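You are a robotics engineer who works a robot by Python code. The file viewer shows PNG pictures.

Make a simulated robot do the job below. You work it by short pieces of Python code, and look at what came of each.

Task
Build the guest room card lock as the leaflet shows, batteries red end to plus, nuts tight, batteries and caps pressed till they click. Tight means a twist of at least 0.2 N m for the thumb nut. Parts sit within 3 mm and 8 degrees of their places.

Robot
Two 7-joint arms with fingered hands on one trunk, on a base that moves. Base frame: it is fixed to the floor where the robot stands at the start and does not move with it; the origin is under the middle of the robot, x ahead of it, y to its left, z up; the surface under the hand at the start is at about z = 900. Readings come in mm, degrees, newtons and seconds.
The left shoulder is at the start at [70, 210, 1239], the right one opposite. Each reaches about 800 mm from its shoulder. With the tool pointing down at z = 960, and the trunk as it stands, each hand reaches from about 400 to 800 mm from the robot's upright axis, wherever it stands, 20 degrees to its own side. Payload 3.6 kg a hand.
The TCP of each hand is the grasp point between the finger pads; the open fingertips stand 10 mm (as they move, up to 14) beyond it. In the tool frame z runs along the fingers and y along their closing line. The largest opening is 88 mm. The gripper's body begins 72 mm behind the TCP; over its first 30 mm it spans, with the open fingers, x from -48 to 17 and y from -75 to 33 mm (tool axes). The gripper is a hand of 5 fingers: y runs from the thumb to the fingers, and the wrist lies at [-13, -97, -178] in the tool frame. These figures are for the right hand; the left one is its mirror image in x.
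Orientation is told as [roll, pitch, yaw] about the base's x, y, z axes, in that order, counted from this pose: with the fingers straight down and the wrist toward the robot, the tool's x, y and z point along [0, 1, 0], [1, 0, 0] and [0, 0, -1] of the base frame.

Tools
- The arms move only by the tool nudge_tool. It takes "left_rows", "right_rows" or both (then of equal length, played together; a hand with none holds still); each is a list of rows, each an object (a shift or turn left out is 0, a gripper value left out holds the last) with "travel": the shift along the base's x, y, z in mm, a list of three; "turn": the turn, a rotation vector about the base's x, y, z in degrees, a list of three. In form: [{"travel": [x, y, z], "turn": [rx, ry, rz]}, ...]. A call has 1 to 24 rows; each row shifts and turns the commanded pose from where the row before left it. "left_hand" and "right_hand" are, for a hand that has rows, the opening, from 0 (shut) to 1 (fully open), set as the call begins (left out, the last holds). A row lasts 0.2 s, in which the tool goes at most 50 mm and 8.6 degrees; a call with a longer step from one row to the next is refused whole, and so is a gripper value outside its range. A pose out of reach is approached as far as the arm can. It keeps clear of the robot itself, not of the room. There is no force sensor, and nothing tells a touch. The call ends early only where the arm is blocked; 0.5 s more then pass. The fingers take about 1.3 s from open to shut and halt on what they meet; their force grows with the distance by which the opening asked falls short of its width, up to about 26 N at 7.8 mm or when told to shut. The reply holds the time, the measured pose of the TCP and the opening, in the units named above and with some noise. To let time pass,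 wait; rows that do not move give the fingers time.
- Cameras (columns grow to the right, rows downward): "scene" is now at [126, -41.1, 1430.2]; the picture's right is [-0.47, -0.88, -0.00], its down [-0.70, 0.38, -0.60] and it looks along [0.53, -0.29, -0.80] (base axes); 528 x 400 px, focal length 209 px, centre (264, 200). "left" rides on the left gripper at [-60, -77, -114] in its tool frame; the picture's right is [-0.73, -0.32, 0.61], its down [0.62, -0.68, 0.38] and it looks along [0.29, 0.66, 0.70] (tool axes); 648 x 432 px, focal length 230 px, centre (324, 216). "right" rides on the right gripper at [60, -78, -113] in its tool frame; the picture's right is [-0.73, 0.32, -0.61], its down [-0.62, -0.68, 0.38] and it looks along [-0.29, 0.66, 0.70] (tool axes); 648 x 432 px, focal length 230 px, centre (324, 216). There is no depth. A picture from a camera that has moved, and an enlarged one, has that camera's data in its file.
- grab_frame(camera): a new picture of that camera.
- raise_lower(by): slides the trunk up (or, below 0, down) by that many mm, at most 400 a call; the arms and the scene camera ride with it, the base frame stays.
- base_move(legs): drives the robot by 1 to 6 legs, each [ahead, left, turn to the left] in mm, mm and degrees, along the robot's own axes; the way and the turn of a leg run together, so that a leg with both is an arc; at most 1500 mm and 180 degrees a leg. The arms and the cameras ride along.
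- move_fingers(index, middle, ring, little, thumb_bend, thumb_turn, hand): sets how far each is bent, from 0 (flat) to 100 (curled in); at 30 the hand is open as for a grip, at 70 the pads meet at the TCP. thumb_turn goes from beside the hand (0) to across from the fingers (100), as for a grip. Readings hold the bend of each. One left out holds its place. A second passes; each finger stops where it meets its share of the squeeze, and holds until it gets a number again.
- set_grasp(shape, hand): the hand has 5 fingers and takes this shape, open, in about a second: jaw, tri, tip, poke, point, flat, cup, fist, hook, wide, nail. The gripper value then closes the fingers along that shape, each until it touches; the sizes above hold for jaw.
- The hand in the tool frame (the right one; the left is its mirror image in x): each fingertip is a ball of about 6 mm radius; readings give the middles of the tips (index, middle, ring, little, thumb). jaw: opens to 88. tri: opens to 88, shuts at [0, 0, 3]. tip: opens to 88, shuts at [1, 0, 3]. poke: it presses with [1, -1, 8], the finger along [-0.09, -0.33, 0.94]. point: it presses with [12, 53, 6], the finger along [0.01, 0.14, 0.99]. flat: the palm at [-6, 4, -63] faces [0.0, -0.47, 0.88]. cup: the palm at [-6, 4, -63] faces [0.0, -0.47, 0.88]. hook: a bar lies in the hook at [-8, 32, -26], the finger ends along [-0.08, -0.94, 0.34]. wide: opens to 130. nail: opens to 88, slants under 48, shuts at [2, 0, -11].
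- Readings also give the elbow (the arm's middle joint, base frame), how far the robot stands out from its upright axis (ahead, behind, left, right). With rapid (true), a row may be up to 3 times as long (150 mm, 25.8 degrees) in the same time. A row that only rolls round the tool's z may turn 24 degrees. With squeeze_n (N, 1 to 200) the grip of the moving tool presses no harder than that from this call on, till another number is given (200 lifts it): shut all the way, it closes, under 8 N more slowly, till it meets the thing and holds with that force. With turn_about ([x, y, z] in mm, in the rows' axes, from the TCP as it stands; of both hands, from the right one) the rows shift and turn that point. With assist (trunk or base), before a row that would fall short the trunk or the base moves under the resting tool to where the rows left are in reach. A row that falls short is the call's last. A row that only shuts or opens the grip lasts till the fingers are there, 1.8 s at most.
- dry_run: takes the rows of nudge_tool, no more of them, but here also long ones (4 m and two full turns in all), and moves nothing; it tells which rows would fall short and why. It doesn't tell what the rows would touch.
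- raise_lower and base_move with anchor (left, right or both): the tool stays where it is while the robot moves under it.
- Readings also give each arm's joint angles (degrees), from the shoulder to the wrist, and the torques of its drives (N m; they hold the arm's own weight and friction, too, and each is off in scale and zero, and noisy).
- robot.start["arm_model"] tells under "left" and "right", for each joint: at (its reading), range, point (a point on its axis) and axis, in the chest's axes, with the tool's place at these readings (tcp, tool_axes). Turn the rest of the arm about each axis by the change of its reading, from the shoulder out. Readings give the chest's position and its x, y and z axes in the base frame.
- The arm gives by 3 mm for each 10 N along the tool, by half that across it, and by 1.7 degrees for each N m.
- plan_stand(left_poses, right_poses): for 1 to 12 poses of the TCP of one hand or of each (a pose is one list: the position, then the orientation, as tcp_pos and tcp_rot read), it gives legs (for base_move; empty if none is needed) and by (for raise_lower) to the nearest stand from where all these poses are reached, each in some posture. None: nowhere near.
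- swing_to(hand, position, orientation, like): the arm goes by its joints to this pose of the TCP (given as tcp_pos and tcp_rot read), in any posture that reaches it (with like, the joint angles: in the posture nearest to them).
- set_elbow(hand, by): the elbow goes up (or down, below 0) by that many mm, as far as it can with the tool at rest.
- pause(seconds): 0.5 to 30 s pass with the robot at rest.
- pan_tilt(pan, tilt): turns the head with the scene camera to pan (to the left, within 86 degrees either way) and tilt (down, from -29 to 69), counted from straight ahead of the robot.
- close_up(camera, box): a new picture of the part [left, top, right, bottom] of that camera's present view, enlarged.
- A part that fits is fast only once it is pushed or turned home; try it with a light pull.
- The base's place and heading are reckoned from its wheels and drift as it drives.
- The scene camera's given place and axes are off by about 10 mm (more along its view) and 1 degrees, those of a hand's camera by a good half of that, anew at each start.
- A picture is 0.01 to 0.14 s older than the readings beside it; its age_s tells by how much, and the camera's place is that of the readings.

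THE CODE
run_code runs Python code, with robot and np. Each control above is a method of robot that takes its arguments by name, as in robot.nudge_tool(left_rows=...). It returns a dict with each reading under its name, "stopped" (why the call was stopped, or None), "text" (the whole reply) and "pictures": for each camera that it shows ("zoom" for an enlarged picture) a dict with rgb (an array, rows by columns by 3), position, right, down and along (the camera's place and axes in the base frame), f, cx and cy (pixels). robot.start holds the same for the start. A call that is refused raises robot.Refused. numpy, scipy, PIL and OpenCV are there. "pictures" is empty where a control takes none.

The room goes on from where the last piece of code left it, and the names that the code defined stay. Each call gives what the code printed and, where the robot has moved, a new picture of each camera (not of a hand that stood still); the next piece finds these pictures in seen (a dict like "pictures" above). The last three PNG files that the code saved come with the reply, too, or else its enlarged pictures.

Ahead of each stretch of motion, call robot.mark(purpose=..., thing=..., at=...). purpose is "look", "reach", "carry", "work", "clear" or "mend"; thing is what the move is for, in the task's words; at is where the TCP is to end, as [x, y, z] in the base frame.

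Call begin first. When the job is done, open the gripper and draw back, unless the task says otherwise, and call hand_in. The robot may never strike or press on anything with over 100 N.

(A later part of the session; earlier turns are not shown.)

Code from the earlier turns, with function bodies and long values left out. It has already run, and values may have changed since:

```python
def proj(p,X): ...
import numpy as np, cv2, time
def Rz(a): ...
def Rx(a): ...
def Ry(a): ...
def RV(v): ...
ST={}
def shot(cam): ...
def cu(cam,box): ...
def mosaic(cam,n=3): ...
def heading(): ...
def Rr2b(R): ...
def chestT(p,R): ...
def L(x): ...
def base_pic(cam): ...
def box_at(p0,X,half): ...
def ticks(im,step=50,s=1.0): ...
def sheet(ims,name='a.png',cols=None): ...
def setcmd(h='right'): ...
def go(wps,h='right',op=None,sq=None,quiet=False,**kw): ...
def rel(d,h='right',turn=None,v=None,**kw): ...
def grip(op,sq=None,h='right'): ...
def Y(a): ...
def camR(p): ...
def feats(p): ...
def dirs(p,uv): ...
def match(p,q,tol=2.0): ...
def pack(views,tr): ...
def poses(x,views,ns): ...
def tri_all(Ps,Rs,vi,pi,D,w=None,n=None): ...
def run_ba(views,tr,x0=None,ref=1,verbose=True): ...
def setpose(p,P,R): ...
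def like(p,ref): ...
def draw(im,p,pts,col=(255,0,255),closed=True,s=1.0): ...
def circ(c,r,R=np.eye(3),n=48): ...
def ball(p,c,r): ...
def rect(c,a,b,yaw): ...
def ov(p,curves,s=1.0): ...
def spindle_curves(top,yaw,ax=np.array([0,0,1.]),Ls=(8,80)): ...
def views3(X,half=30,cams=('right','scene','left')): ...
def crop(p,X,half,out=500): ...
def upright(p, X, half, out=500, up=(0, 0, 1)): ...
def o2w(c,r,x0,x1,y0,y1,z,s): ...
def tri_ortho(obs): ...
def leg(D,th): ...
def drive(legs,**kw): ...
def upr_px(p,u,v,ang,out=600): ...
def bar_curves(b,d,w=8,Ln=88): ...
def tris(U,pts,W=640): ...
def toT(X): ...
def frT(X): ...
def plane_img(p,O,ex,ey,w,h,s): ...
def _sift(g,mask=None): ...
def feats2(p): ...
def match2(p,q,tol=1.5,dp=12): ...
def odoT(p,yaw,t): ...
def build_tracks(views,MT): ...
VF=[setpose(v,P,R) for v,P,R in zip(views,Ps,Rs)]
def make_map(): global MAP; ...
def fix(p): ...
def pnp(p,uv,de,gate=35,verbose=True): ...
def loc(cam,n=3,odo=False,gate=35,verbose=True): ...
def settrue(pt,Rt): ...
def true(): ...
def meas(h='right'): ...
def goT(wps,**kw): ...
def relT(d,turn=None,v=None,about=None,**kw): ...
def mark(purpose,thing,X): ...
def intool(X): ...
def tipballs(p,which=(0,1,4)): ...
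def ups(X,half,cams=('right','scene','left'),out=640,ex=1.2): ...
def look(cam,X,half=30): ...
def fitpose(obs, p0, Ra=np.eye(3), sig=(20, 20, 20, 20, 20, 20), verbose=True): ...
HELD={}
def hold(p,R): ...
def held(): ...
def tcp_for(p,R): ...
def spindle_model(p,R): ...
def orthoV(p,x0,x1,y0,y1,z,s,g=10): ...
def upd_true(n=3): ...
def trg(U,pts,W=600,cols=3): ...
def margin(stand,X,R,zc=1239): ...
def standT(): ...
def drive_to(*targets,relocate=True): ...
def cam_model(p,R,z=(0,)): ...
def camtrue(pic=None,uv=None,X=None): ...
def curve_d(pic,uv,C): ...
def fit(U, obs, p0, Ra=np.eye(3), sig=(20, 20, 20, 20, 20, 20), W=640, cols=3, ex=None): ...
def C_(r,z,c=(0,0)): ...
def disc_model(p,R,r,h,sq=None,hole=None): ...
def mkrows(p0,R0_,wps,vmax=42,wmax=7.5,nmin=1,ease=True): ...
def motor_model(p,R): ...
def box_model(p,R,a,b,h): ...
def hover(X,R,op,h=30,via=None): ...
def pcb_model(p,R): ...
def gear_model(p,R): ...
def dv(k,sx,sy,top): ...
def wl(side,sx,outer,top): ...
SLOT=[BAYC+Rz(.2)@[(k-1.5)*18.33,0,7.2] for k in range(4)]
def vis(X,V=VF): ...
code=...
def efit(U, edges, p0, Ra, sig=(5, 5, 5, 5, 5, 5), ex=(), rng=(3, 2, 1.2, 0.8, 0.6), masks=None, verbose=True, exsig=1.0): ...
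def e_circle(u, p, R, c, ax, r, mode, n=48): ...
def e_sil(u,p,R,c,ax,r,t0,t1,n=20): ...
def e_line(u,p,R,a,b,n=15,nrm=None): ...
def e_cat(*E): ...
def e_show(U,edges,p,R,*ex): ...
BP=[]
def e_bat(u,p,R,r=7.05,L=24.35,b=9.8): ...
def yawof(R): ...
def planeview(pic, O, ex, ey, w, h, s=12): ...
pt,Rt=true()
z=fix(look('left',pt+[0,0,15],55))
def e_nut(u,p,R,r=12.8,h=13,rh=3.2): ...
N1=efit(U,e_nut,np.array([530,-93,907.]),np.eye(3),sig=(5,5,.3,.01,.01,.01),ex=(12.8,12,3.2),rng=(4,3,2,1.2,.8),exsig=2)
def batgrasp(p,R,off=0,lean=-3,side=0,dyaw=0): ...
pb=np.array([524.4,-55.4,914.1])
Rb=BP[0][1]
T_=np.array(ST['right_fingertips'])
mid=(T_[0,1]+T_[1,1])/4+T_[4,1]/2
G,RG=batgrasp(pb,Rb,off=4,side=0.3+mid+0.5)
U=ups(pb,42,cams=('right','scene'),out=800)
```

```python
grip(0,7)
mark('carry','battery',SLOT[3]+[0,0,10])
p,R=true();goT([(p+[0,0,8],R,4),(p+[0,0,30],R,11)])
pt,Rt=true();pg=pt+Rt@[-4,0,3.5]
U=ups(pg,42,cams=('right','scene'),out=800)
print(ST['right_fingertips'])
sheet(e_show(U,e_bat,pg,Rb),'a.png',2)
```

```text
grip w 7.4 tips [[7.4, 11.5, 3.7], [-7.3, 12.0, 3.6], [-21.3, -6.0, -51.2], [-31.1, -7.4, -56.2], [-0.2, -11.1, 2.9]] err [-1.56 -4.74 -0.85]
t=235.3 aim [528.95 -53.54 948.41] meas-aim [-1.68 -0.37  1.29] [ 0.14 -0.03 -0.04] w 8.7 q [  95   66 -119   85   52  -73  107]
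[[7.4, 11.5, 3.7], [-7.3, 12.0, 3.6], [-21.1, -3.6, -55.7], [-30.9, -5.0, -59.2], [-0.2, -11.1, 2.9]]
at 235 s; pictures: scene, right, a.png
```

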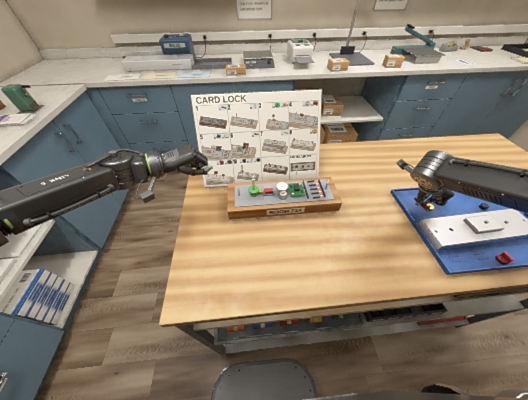

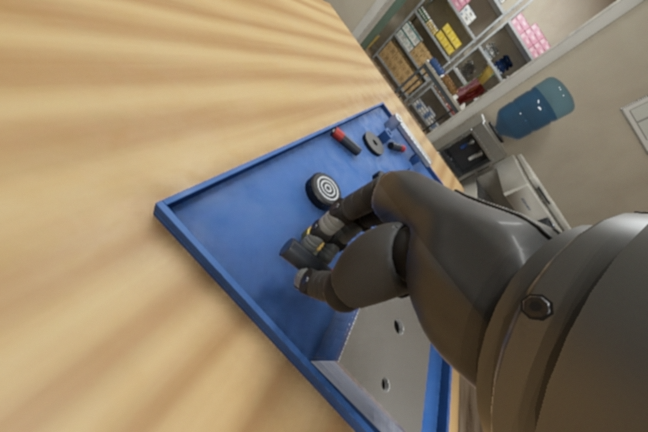

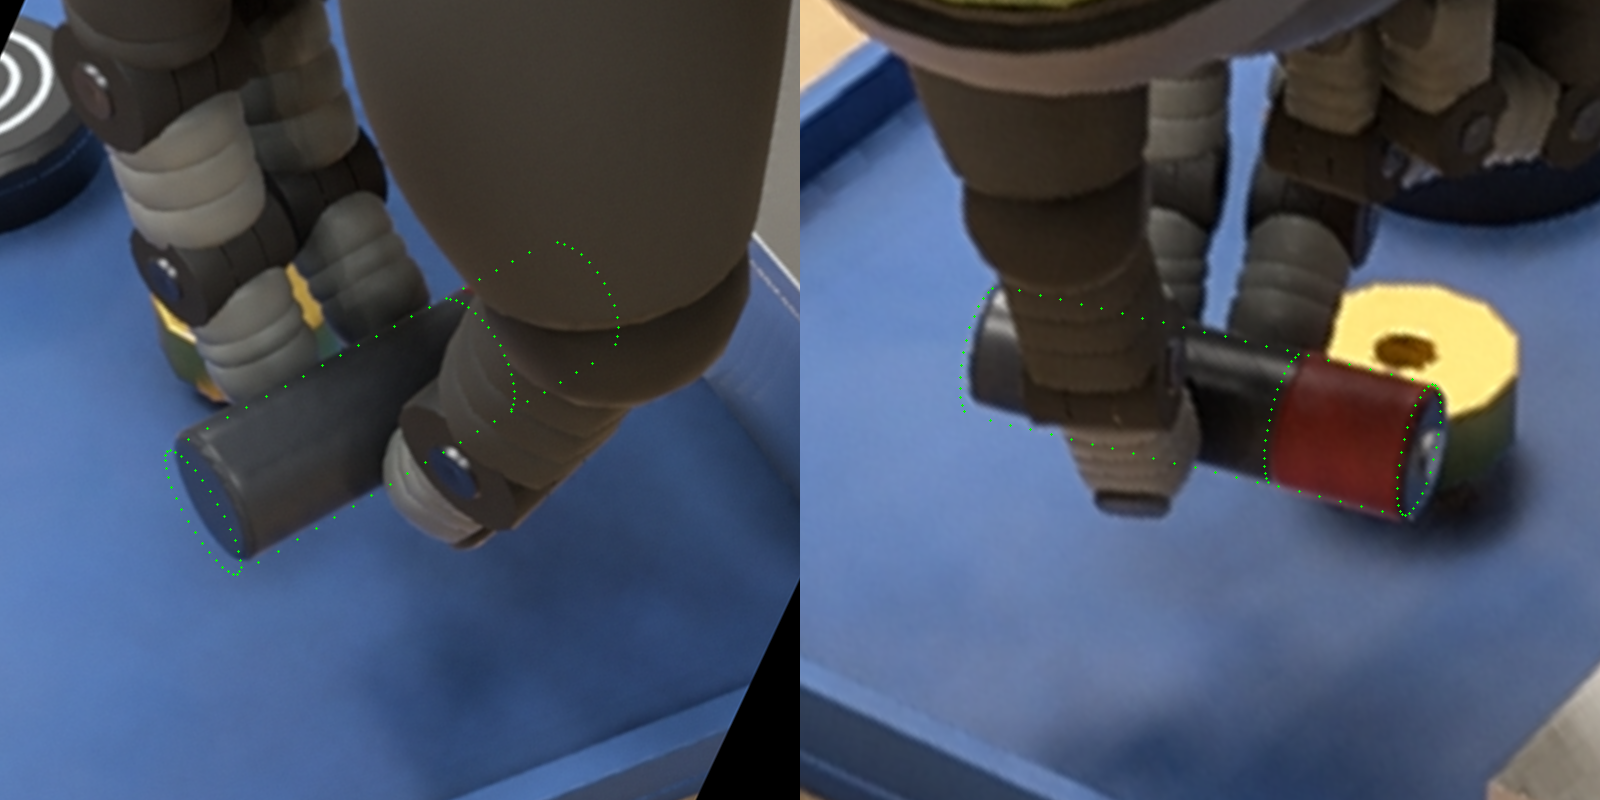

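```python
hold(pg,Rb@Ry(3))
RS=Rz(-90+.2)
def slot_tcp(k,h,lean):
    Rt=Y(.2)@Rx(lean);return SLOT[k]+[0,0.4,h]-Rt@HELD['p'],Rt
P_,R_=slot_tcp(3,0,0)
hover(P_,R_,None,h=20,via=[(np.array([545,10,1010.]),Y(-62),42),(np.array([620,215,1030.]),Y(-8),42)])
upd_true(3)
pg,Rg=held();U=ups(pg,42,out=640)
pb,Rb=efit([U[0],U[2],U[1]],e_bat,pg,Rg,sig=(3,3,3,.01,8,5),rng=(3,2,1.2,.8,.6))
print(pb-SLOT[3],intool(pb));sheet(e_show(U,e_bat,pb,Rb),'a.png',3)
```

```text
t=239.1 aim [639.38 272.4  978.34] meas-aim [-0.99 -1.26  0.56] [0.1  0.3  0.24] w 9.6 q [  96   41 -113   88   61  -48   62]
 loc right n 540 / 756 near 390 d [ 0.61 -0.62  0.22] [ 0.03  0.01 -0.01] sd 0.04
 true-aim [-0.6  -0.24  0.85] [0.15 0.3  0.22]
efit [639.19 268.06 974.87] rx,ry,yaw [ -0.44   3.07 -88.85] ex [] sd [0.09 0.07 0.09 0.01 8.45 0.54] n 242 med 0.21
[-0.2   0.06 20.03] [-4.11  0.4   4.3 ]
at 239 s; pictures: scene, right, a.png
```

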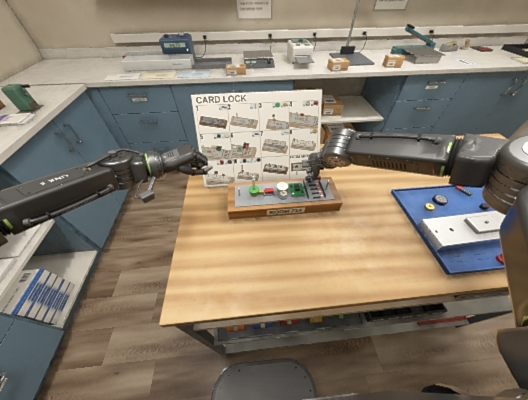

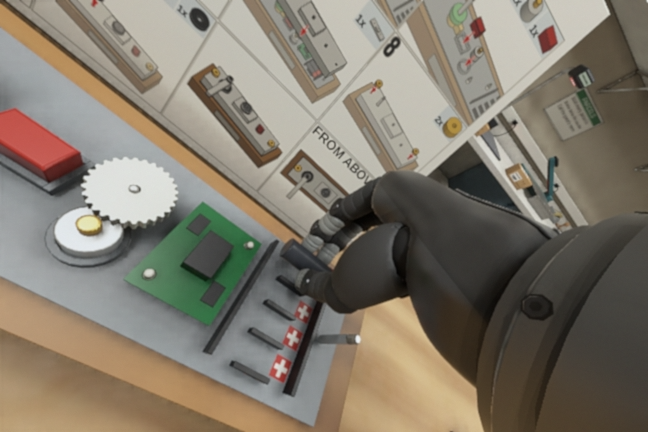

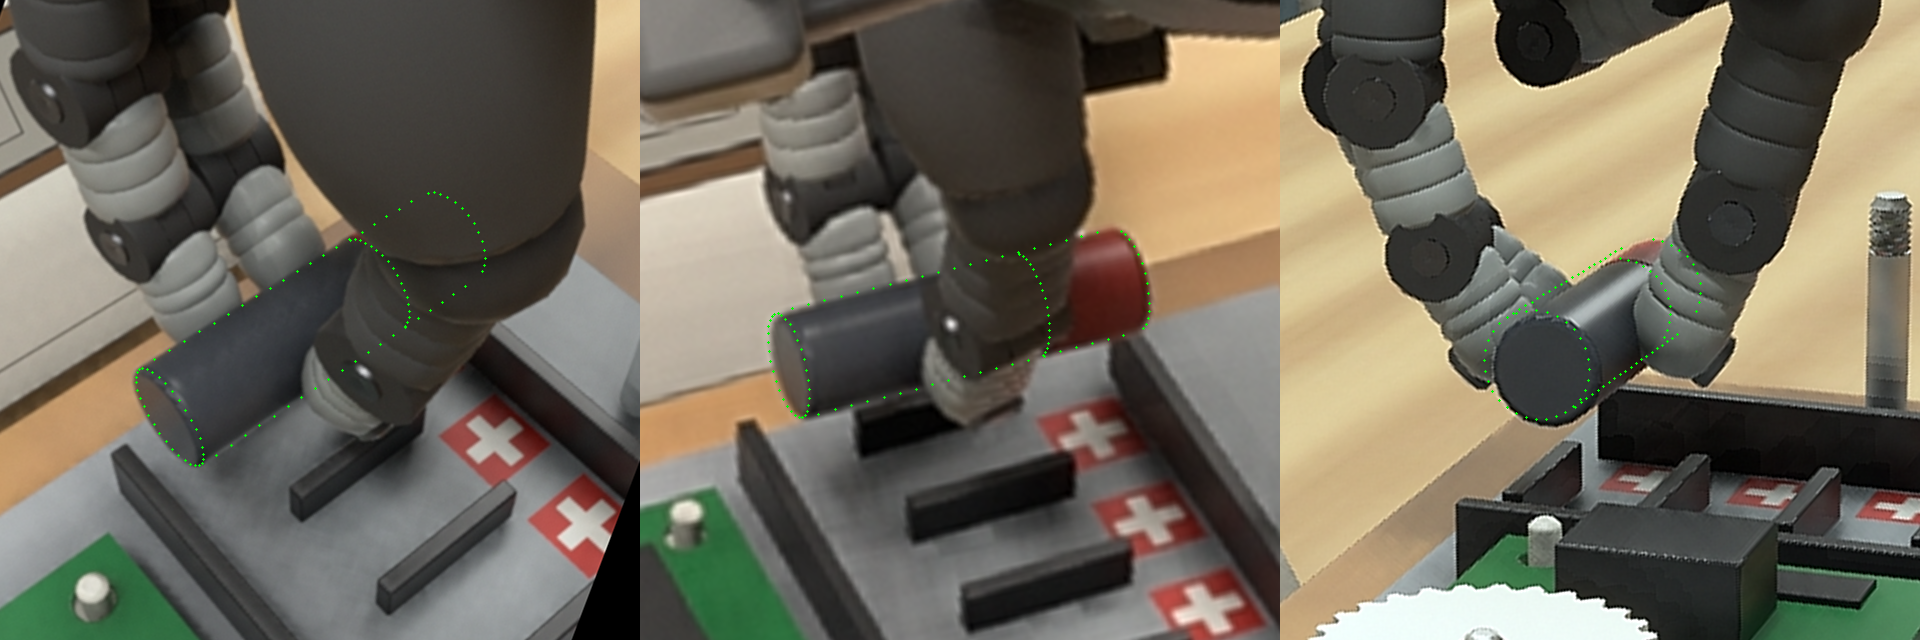

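```python
code2=code.replace("return p0+x[:3],RV(x[3:6])@Ra","return p0+x[:3],Ra@RV(x[3:6])")
code2=code2[:code2.index('def e_circle')]
exec(code2);open('lib0.py','a').write(code2)
loc('left',3);loc('scene',3)
U=ups(pg,42,out=640)
pb,Rb=efit(U,e_bat,pb,Rz(-89.5)@Ry(1),sig=(3,3,3,.01,8,5),rng=(2,1.5,1.2,.8,.6))
print(pb-SLOT[3],intool(pb));sheet(e_show(U,e_bat,pb,Rb),'a.png',3)
```

```text
loc left n 639 / 901 near 620 d [0.95 0.12 0.46] [ 0.02 -0.03  0.07] sd 0.08
 loc scene n 1378 / 1700 near 0 d [0.12 0.38 0.18] [ 0.01 -0.    0.02] sd 0.06
efit [639.54 268.37 974.84] rx,ry,yaw [  0.02   2.2  -88.88] ex [] sd [0.06 0.05 0.06 0.01 0.15 0.17] n 255 med 0.12
[ 0.15  0.37 20.  ] [-3.81  0.75  4.33]
at 239 s; pictures: a.png
```

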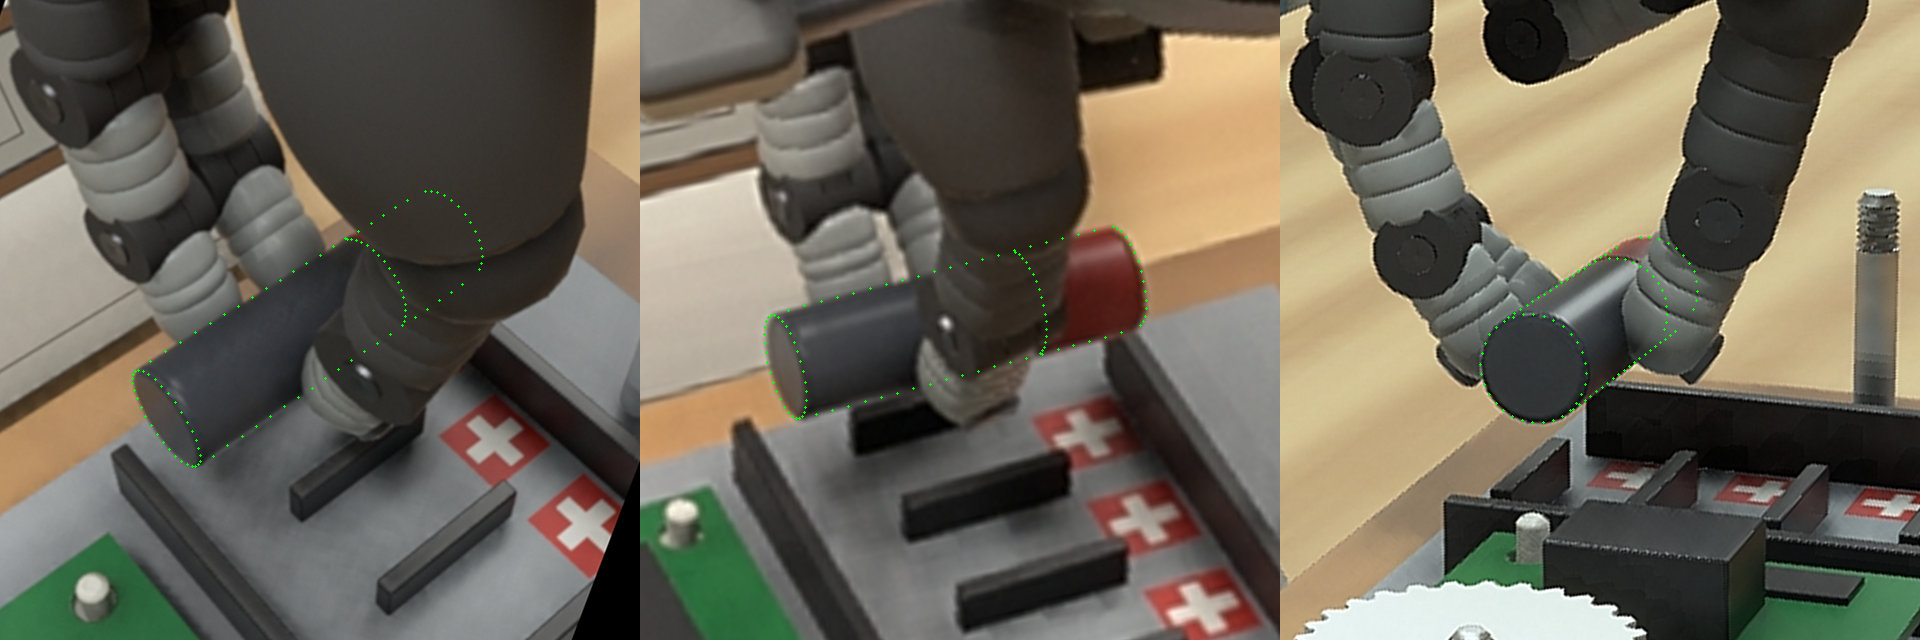

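```python
def level_to(pb,Rb,Rw):
    a=Rb[:,0];b=Rw[:,0];c=np.cross(a,b);return RV(np.degrees(np.arcsin(np.linalg.norm(c)))*c/np.linalg.norm(c))
hold(pb,Rb)
Q_=level_to(pb,Rb,RS);Rt=Q_@true()[1]
tg=lambda h:SLOT[3]+[0,0.4,h]-Rt@HELD['p']
goT([(tg(14),Rt,3),(tg(5.6),Rt,2.1)])
def batfit(k,rng=(1.5,1.2,.8,.6),p0=None,R0_=None,name='a.png'):
    upd_true(2);loc('left',2,verbose=False);loc('scene',2,verbose=False)
    pg,Rg=held() if p0 is None else (p0,R0_)
    U=ups(pg,42,out=640);pb,Rb=efit(U,e_bat,pg,Rg,sig=(3,3,3,.01,8,5),rng=rng)
    print('off',pb-SLOT[k],'in tool',intool(pb));sheet(e_show(U,e_bat,pb,Rb),name,3);return pb,Rb
pb,Rb=batfit(3)
```

```text
t=240.9 aim [638.7  272.37 964.63] meas-aim [-0.11 -1.17 -0.93] [ 0.16  0.11 -0.24] w 8.4 q [  94   39 -114   86   59  -49   65]
 loc right n 455 / 569 near 381 d [-0.65 -0.58  0.56] [ 0.05 -0.01 -0.05] sd 0.06
 true-aim [ 0.47 -0.22  0.7 ] [ 0.19  0.19 -0.16]
efit [639.64 268.02 960.99] rx,ry,yaw [ -0.18   2.14 -89.2 ] ex [] sd [0.08 0.06 0.09 0.01 0.19 0.19] n 253 med 0.15
off [0.24 0.03 6.15] in tool [-3.98  0.56  4.46]
at 241 s; pictures: scene, right, a.png
```

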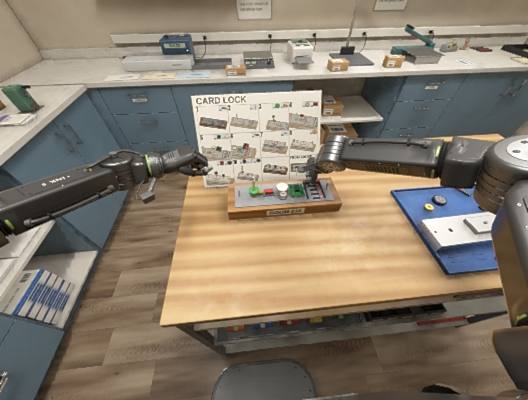

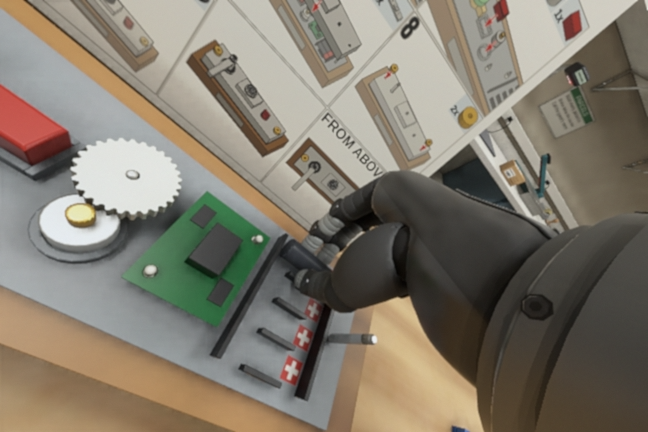

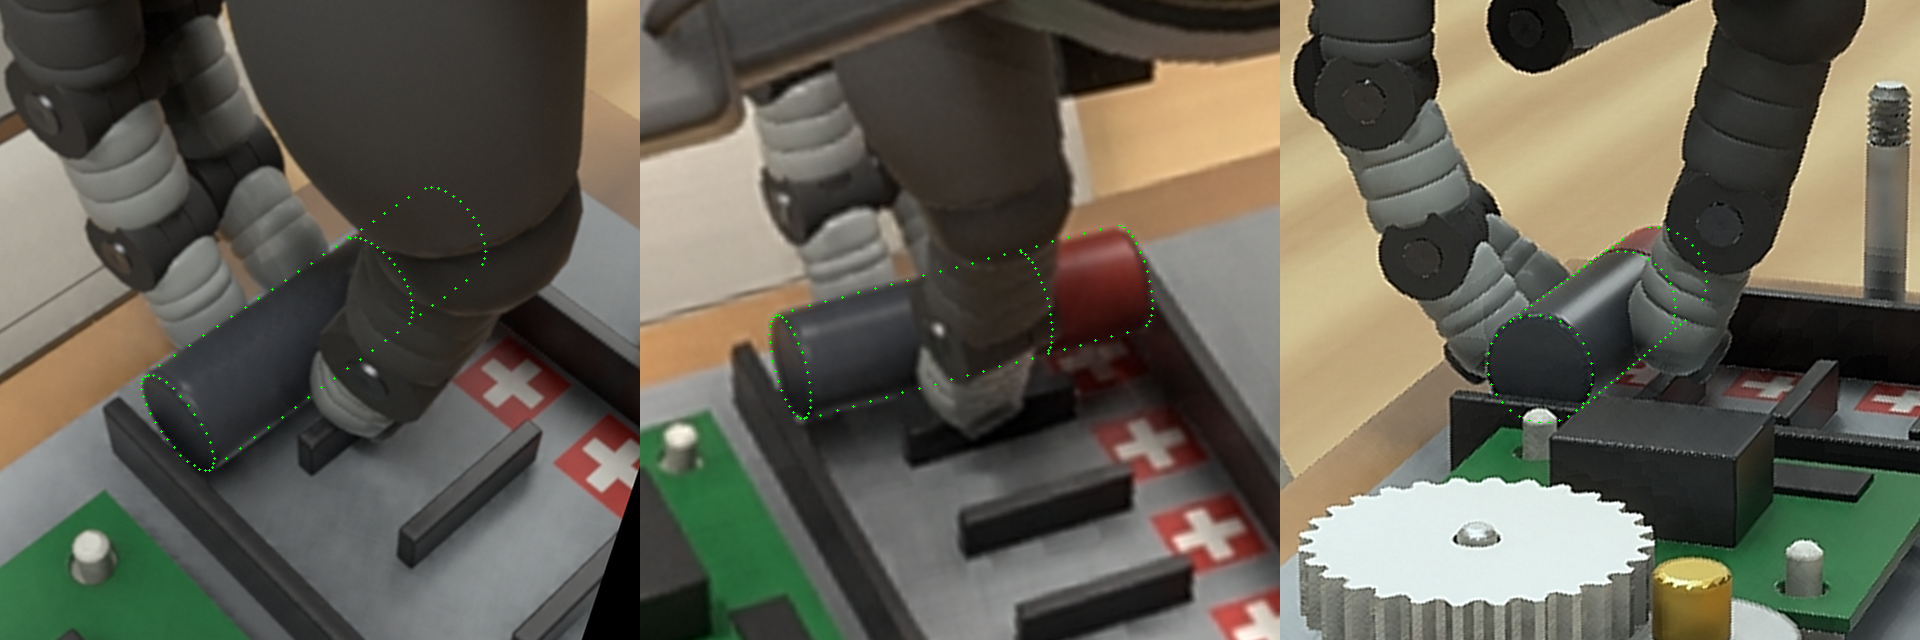

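```python
grip(0.22)
pb,Rb=batfit(3,rng=(4,3,2,1.2,.8,.6),p0=SLOT[3]+[0,0.3,1.5],R0_=RS)
```

```text
grip w 16.7 tips [[7.3, 15.2, 4.8], [-6.6, 15.2, 3.3], [-21.4, -5.7, -48.1], [-30.6, -5.1, -53.0], [-1.6, -17.3, 2.8]] err [-0.4  -4.23  1.07]
 loc right n 464 / 615 near 391 d [ 1.89 -0.63  0.33] [ 0.02 -0.02  0.03] sd 0.06
 true-aim [-0.14  0.48 -1.36] [-0.02  0.03  0.02]
efit [639.12 268.12 960.83] rx,ry,yaw [  0.     1.59 -89.49] ex [] sd [0.06 0.06 0.06 0.01 0.15 0.16] n 245 med 0.14
off [-0.27  0.12  5.99] in tool [-4.4   0.18  3.29]
at 243 s; pictures: scene, right, a.png
```

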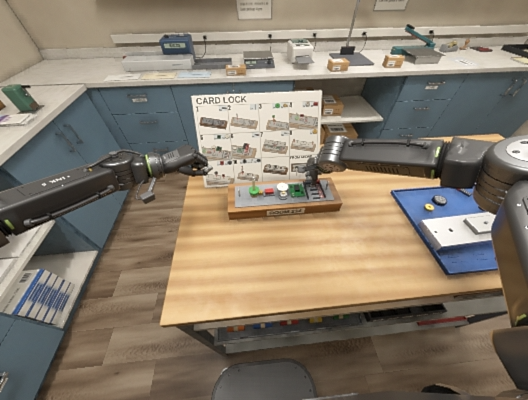

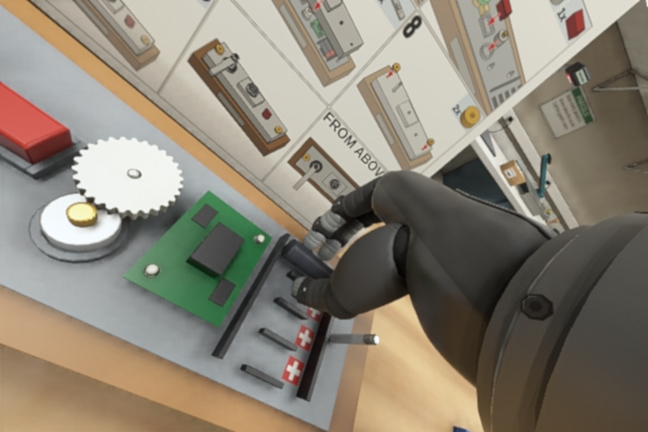

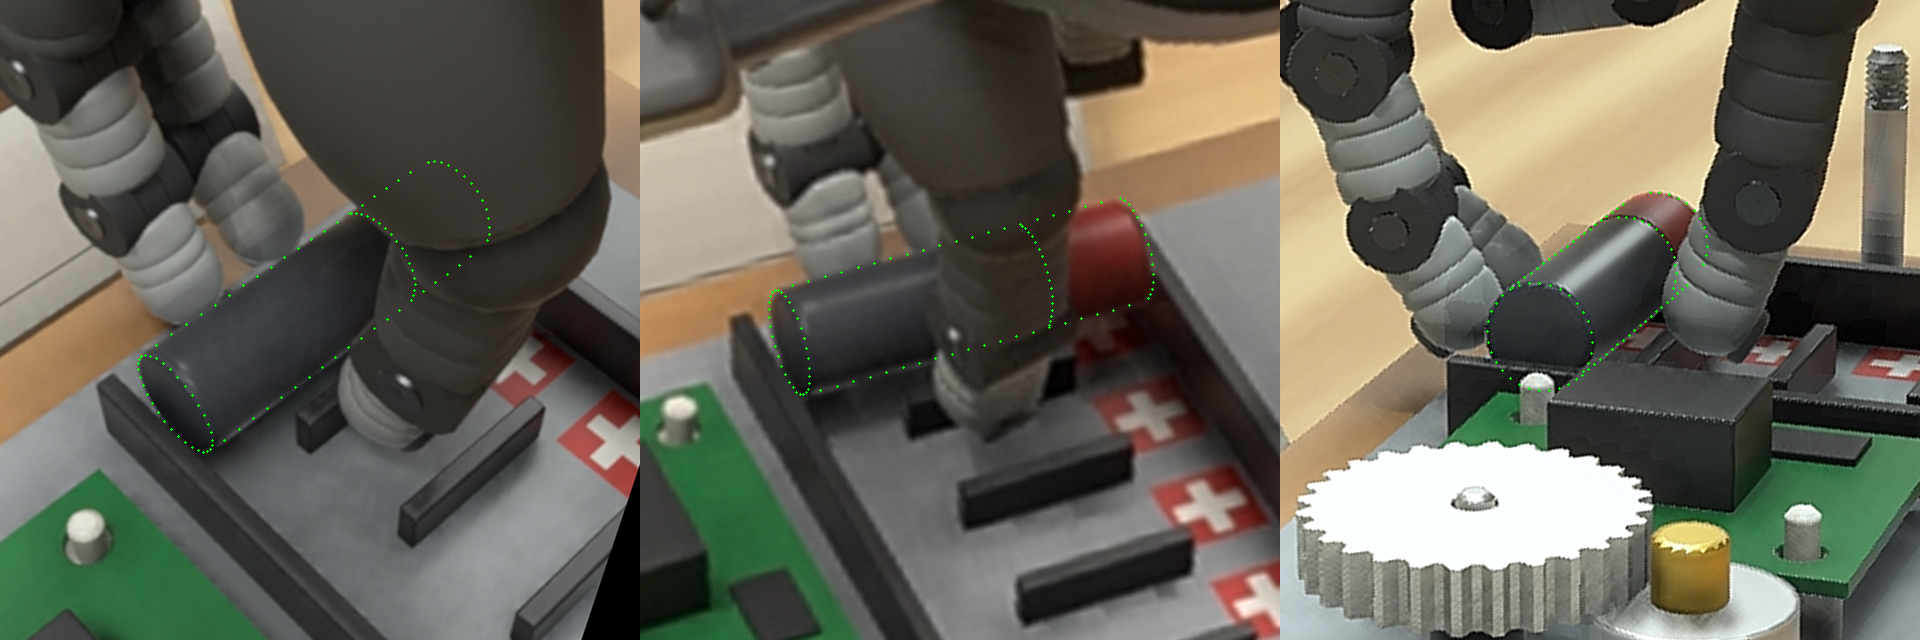

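```python
RP=Y(.2);top=SLOT[3]+[0,0,15]
mark('work','battery',top)
p,R=true();goT([(p+[0,0,5],R,5),(top+[0,-0.0,10],RP,6)])
goT([(top+[0,0,9],RP,0.5),(top+[0,0,6],RP,1.5),(top+[0,0,-1],RP,1.75)],op=0.0)
print(ST['right_fingertips'])
pb,Rb=batfit(3,rng=(4,3,2,1.2,.8,.6),p0=SLOT[3]+[0,0.3,3],R0_=RS)
```

```text
t=243.7 aim [639.39 268.   979.84] meas-aim [-0.48 -1.56 -0.24] [-0.2  -0.1   0.14] w 16.7 q [  96   42 -114   88   60  -47   62]
t=246.2 aim [639.39 268.   968.84] meas-aim [-0.74  0.04  2.06] [ 0.   -0.3   0.04] w 0.0 q [  94   41 -113   87   59  -46   63]
[[7.5, 1.7, 2.7], [-7.3, 1.3, 1.7], [-21.3, -3.5, -52.4], [-31.7, -6.6, -57.3], [-0.9, -3.9, 2.1]]
 loc right n 497 / 666 near 426 d [ 0.17 -0.26  0.07] [0.13 0.03 0.06] sd 0.06
 true-aim [ 0.47 -0.81  2.  ] [-0.02 -0.32  0.08]
efit [639.13 267.92 955.39] rx,ry,yaw [ -0.     1.45 -89.99] ex [] sd [0.06 0.06 0.07 0.01 0.17 0.14] n 256 med 0.17
off [-0.26 -0.08  0.55] in tool [ 0.75 -0.81 15.38]
at 246 s; pictures: scene, right, a.png
```

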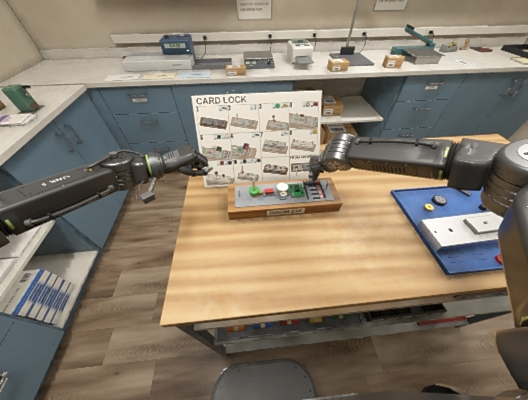

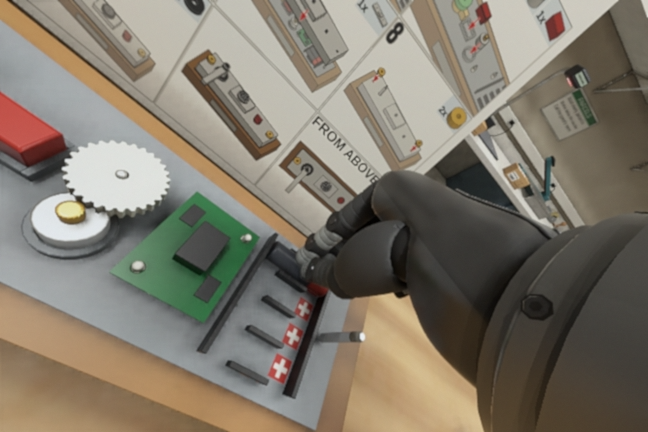

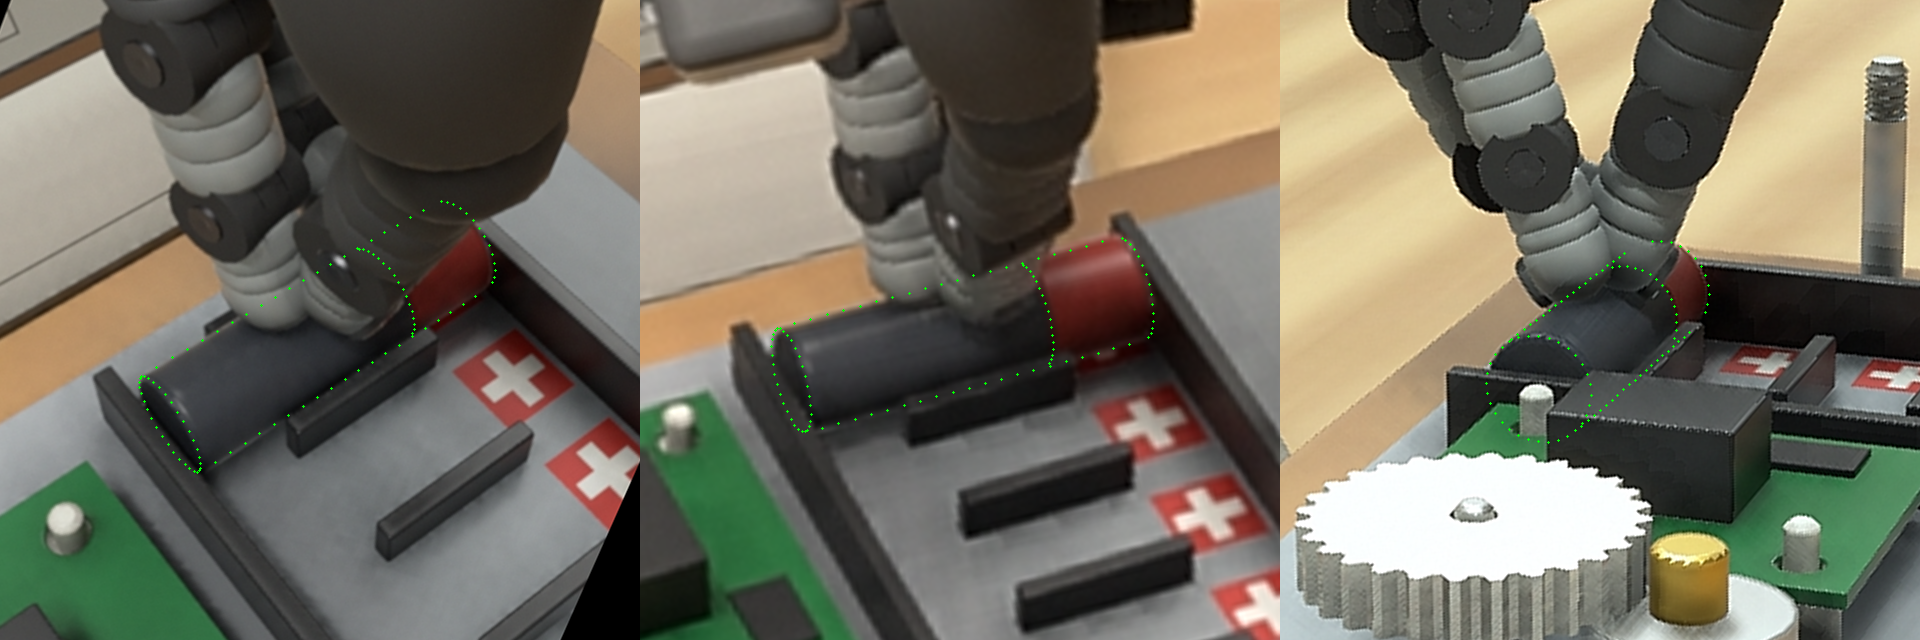

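```python
relT([0,0,-4],v=1.4)
print(ST['right_fingertips'])
pb,Rb=batfit(3,rng=(1.5,1.2,.8,.6),p0=SLOT[3]+[0,0,.3],R0_=RS)
```

```text
t=247.1 aim [639.87 267.18 966.84] meas-aim [-0.16 -0.89  3.46] [-0.08 -0.08 -0.13] w 0.0 q [  94   41 -113   87   59  -46   63]
[[7.8, 0.8, 3.0], [-7.3, 1.3, 1.7], [-21.3, -3.5, -52.4], [-31.7, -6.6, -57.3], [-0.9, -3.9, 2.1]]
 loc right n 473 / 631 near 396 d [-0.08  0.52  0.43] [0.   0.07 0.02] sd 0.06
 true-aim [0.41 0.18 3.15] [-0.05 -0.1  -0.02]
efit [639.29 267.88 954.59] rx,ry,yaw [  0.    -0.05 -90.38] ex [] sd [0.07 0.07 0.09 0.01 0.23 0.18] n 247 med 0.18
off [-0.1  -0.12 -0.25] in tool [ 0.58 -1.09 15.07]
at 247 s; pictures: scene, a.png
```

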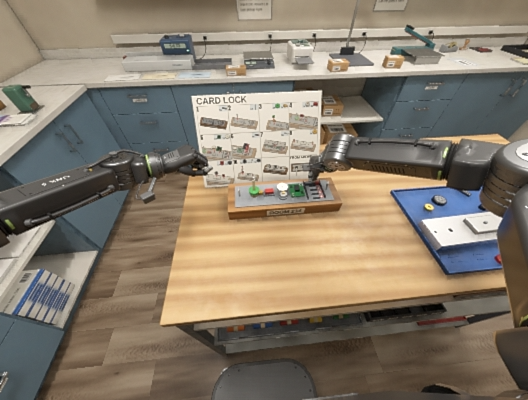

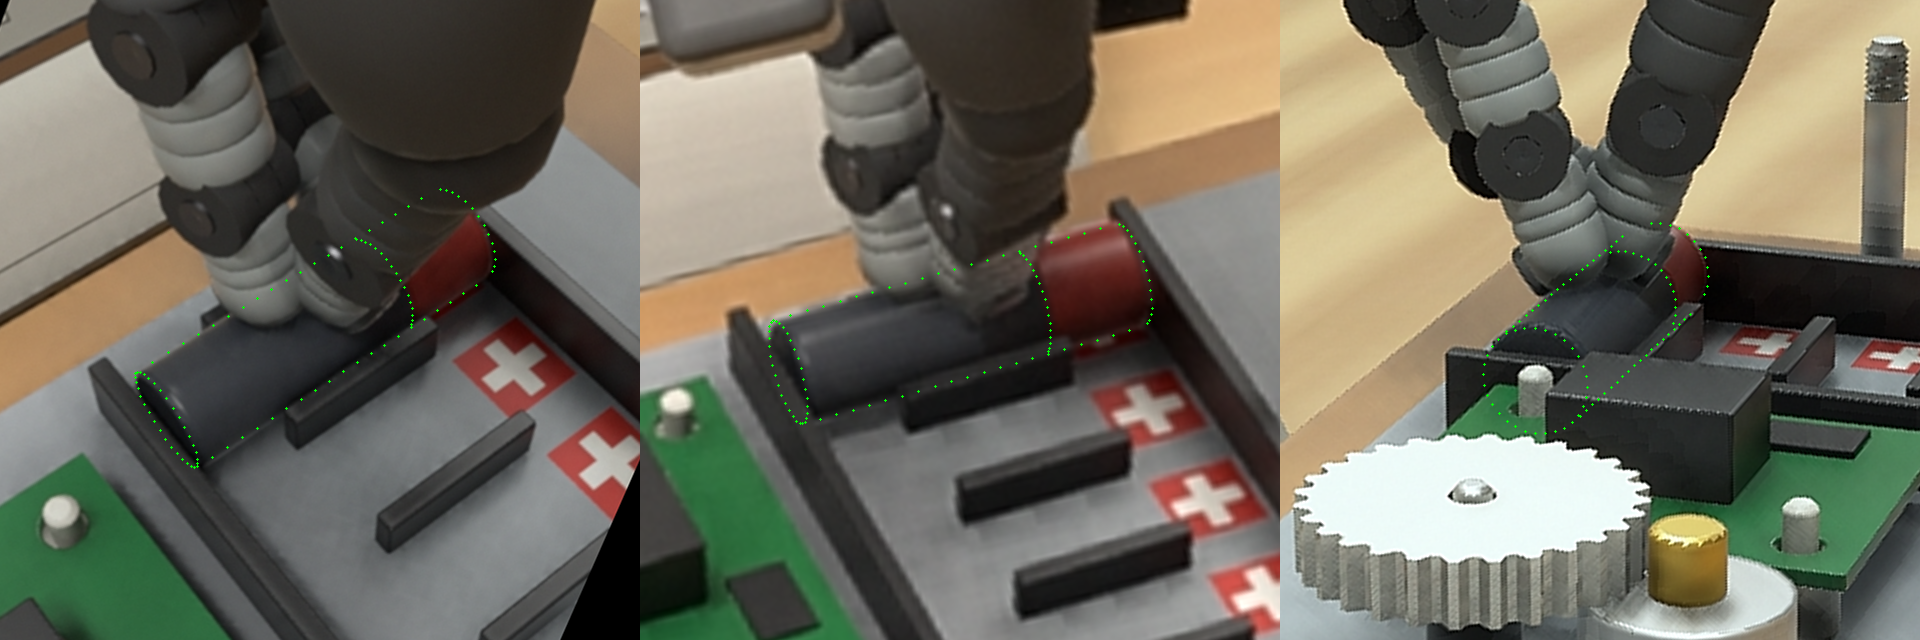

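```python
p,R=true();mark('clear','battery',p+[0,0,55])
goT([(p+[0,0,4],R,4.5),(p+[0,0,20],R,16),(p+[-5,-10,58],R,30)])
pb,Rb=batfit(3,rng=(2,1.5,1.2,.8,.6),p0=SLOT[3]+[0,0,.3],R0_=RS)
for y in (200,225,250,275):
    print(y,[margin((6,y,0),*batgrasp(*BP[k])) for k in (2,3)],margin((6,y,0),*slot_tcp(1,10,-20)))
```

```text
t=248.8 aim [ 635.28  257.36 1027.99] meas-aim [-1.24 -0.44 -4.49] [ 0.06  0.22 -0.01] w 0.0 q [ 100   44 -112   90   66  -51   58]
 loc right n 715 / 913 near 630 d [0.08 0.87 0.79] [-0.02 -0.04 -0.03] sd 0.06
 true-aim [ 0.65 -0.16 -4.63] [0.03 0.32 0.05]
efit [638.83 267.84 955.13] rx,ry,yaw [  0.     0.58 -89.3 ] ex [] sd [0.06 0.05 0.07 0.01 0.16 0.15] n 283 med 0.19
off [-0.56 -0.15  0.29] in tool [12.05  3.77 61.52]
200 [(51, [71, 75, -96, 64, 76, -29, 30]), (10, [-55, 116, 0, 76, 79, -55, 124])] (17, [99, -3, -128, 85, 38, -64, 118])
225 [(51, [66, 73, -88, 56, 85, -29, 17]), (11, [95, 80, -128, 69, 61, -69, 112])] (17, [100, 2, -128, 90, 35, -64, 119])
250 [(43, [70, 70, -96, 46, 101, -28, 2]), (15, [93, 78, -128, 61, 65, -65, 108])] (17, [100, 6, -128, 93, 33, -64, 119])
275 [(28, [75, 64, -112, 30, 132, -28, -20]), (19, [89, 74, -128, 51, 70, -61, 102])] (17, [100, 11, -128, 97, 30, -64, 118])
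at 264 s; pictures: scene, right, a.png
```

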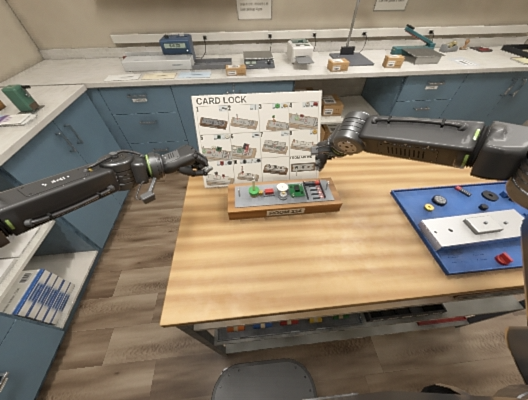

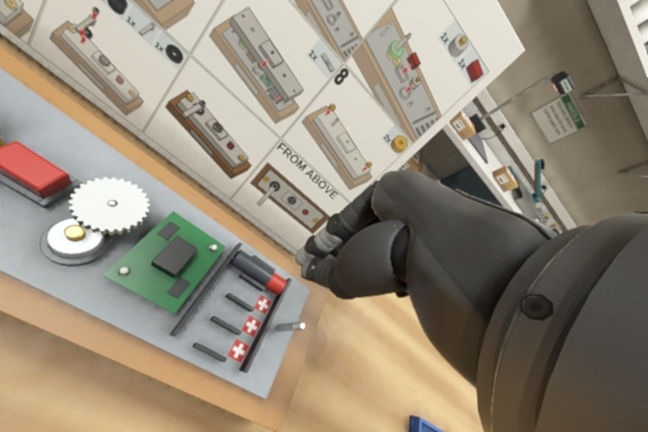

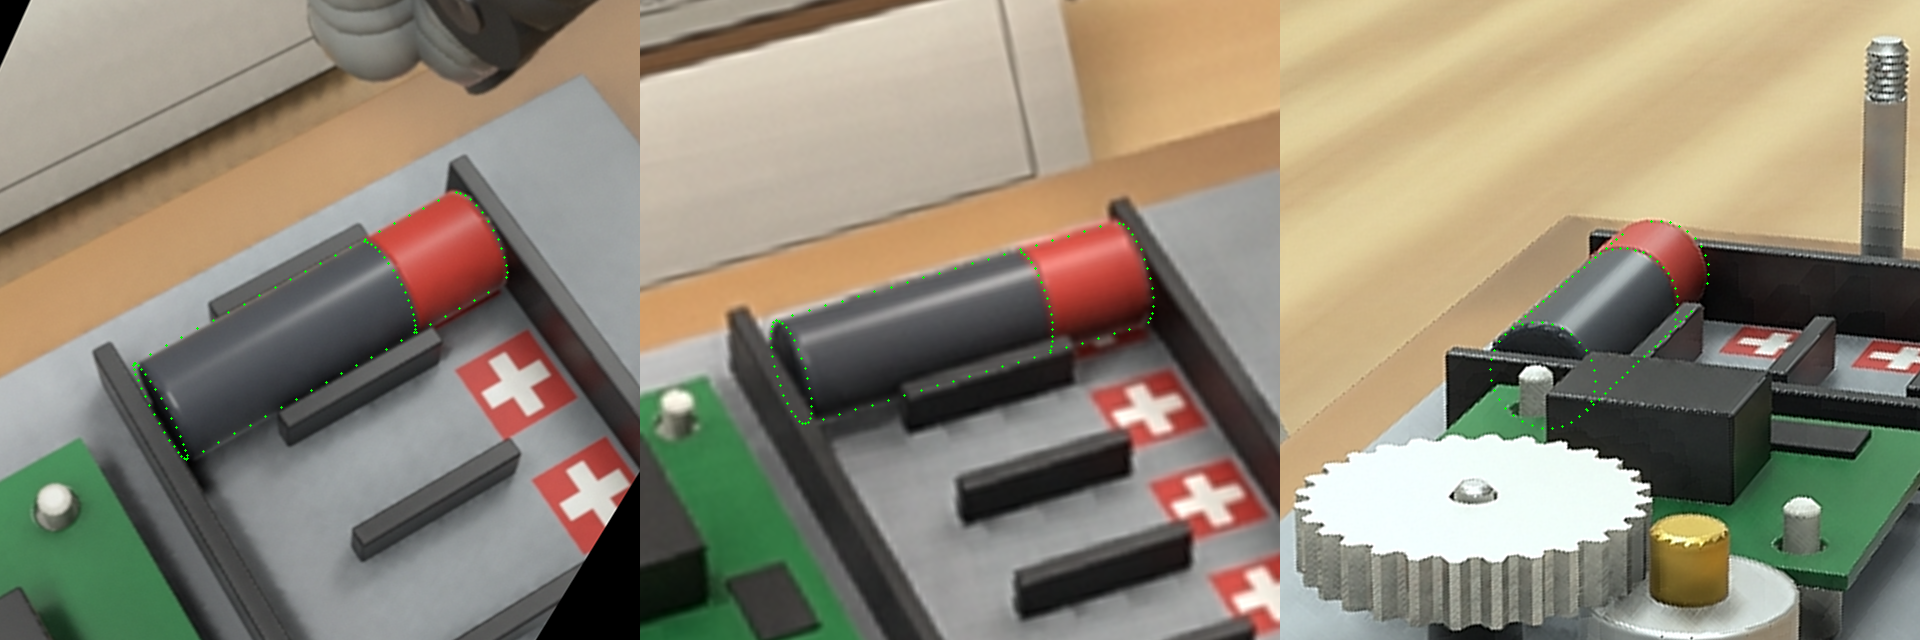

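```python
ims=[];ts=[]
for i in range(3):
    r=robot.close_up(camera='left',box=box_at(fix(shot('left')),SLOT[2],45));ims.append(r['pictures']['zoom']['rgb'].astype(float));ts.append(r.get('clock'))
    print(r['text'][:300])
print(ts)
sheet([ims[0],ims[2],np.clip(abs(ims[2]-ims[0])*4,0,255)],'a.png',3)
```

```text
6.00 times; it has an f, cx and cy of its own
6.00 times; it has an f, cx and cy of its own
6.00 times; it has an f, cx and cy of its own
[None, None, None]
at 269 s; pictures: a.png
```

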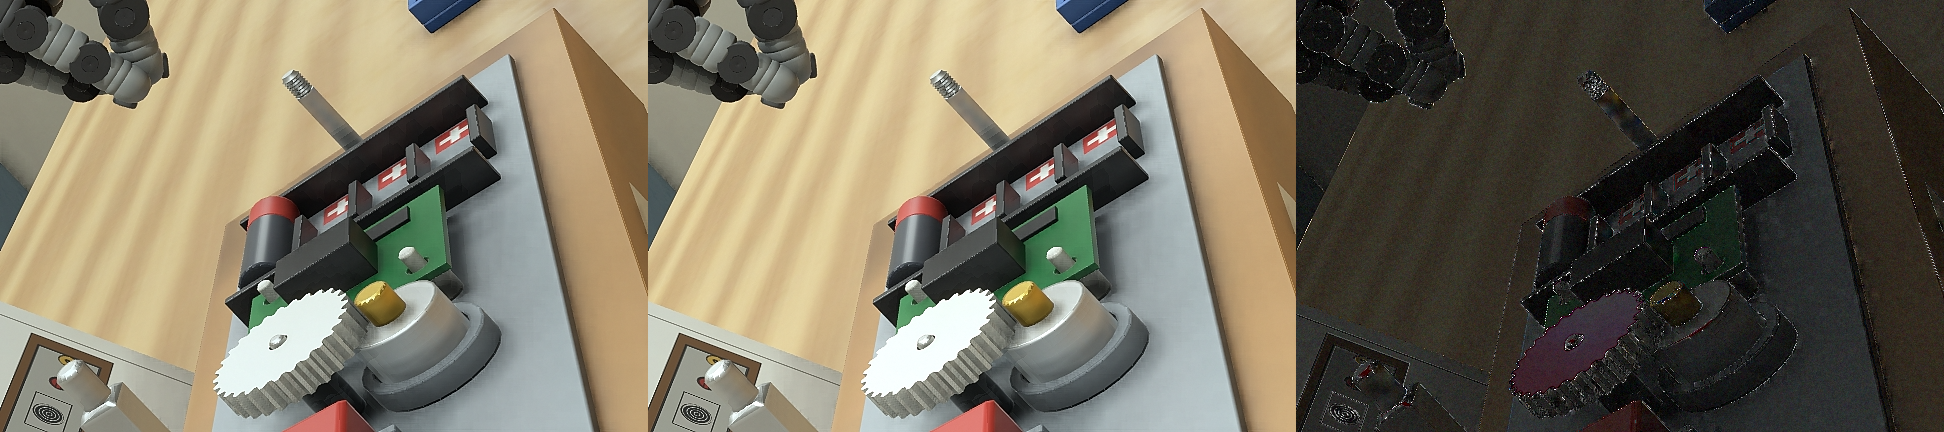

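```python
X=np.array([525,-465,930.]);print(vis(X))
UL=[upright(VF[i],X,85,640) for i in (8,7,6,10,5,0)]
sheet(UL,'a.png',3)
```

```text
[(0, 'scene', np.float64(0.92)), (2, 'right', np.float64(1.63)), (3, 'scene', np.float64(0.95)), (5, 'right', np.float64(1.4)), (6, 'left', np.float64(1.26)), (7, 'right', np.float64(2.62)), (8, 'right', np.float64(3.06)), (9, 'scene', np.float64(0.95)), (18, 'left', np.float64(0.7))]
at 269 s; pictures: a.png
```

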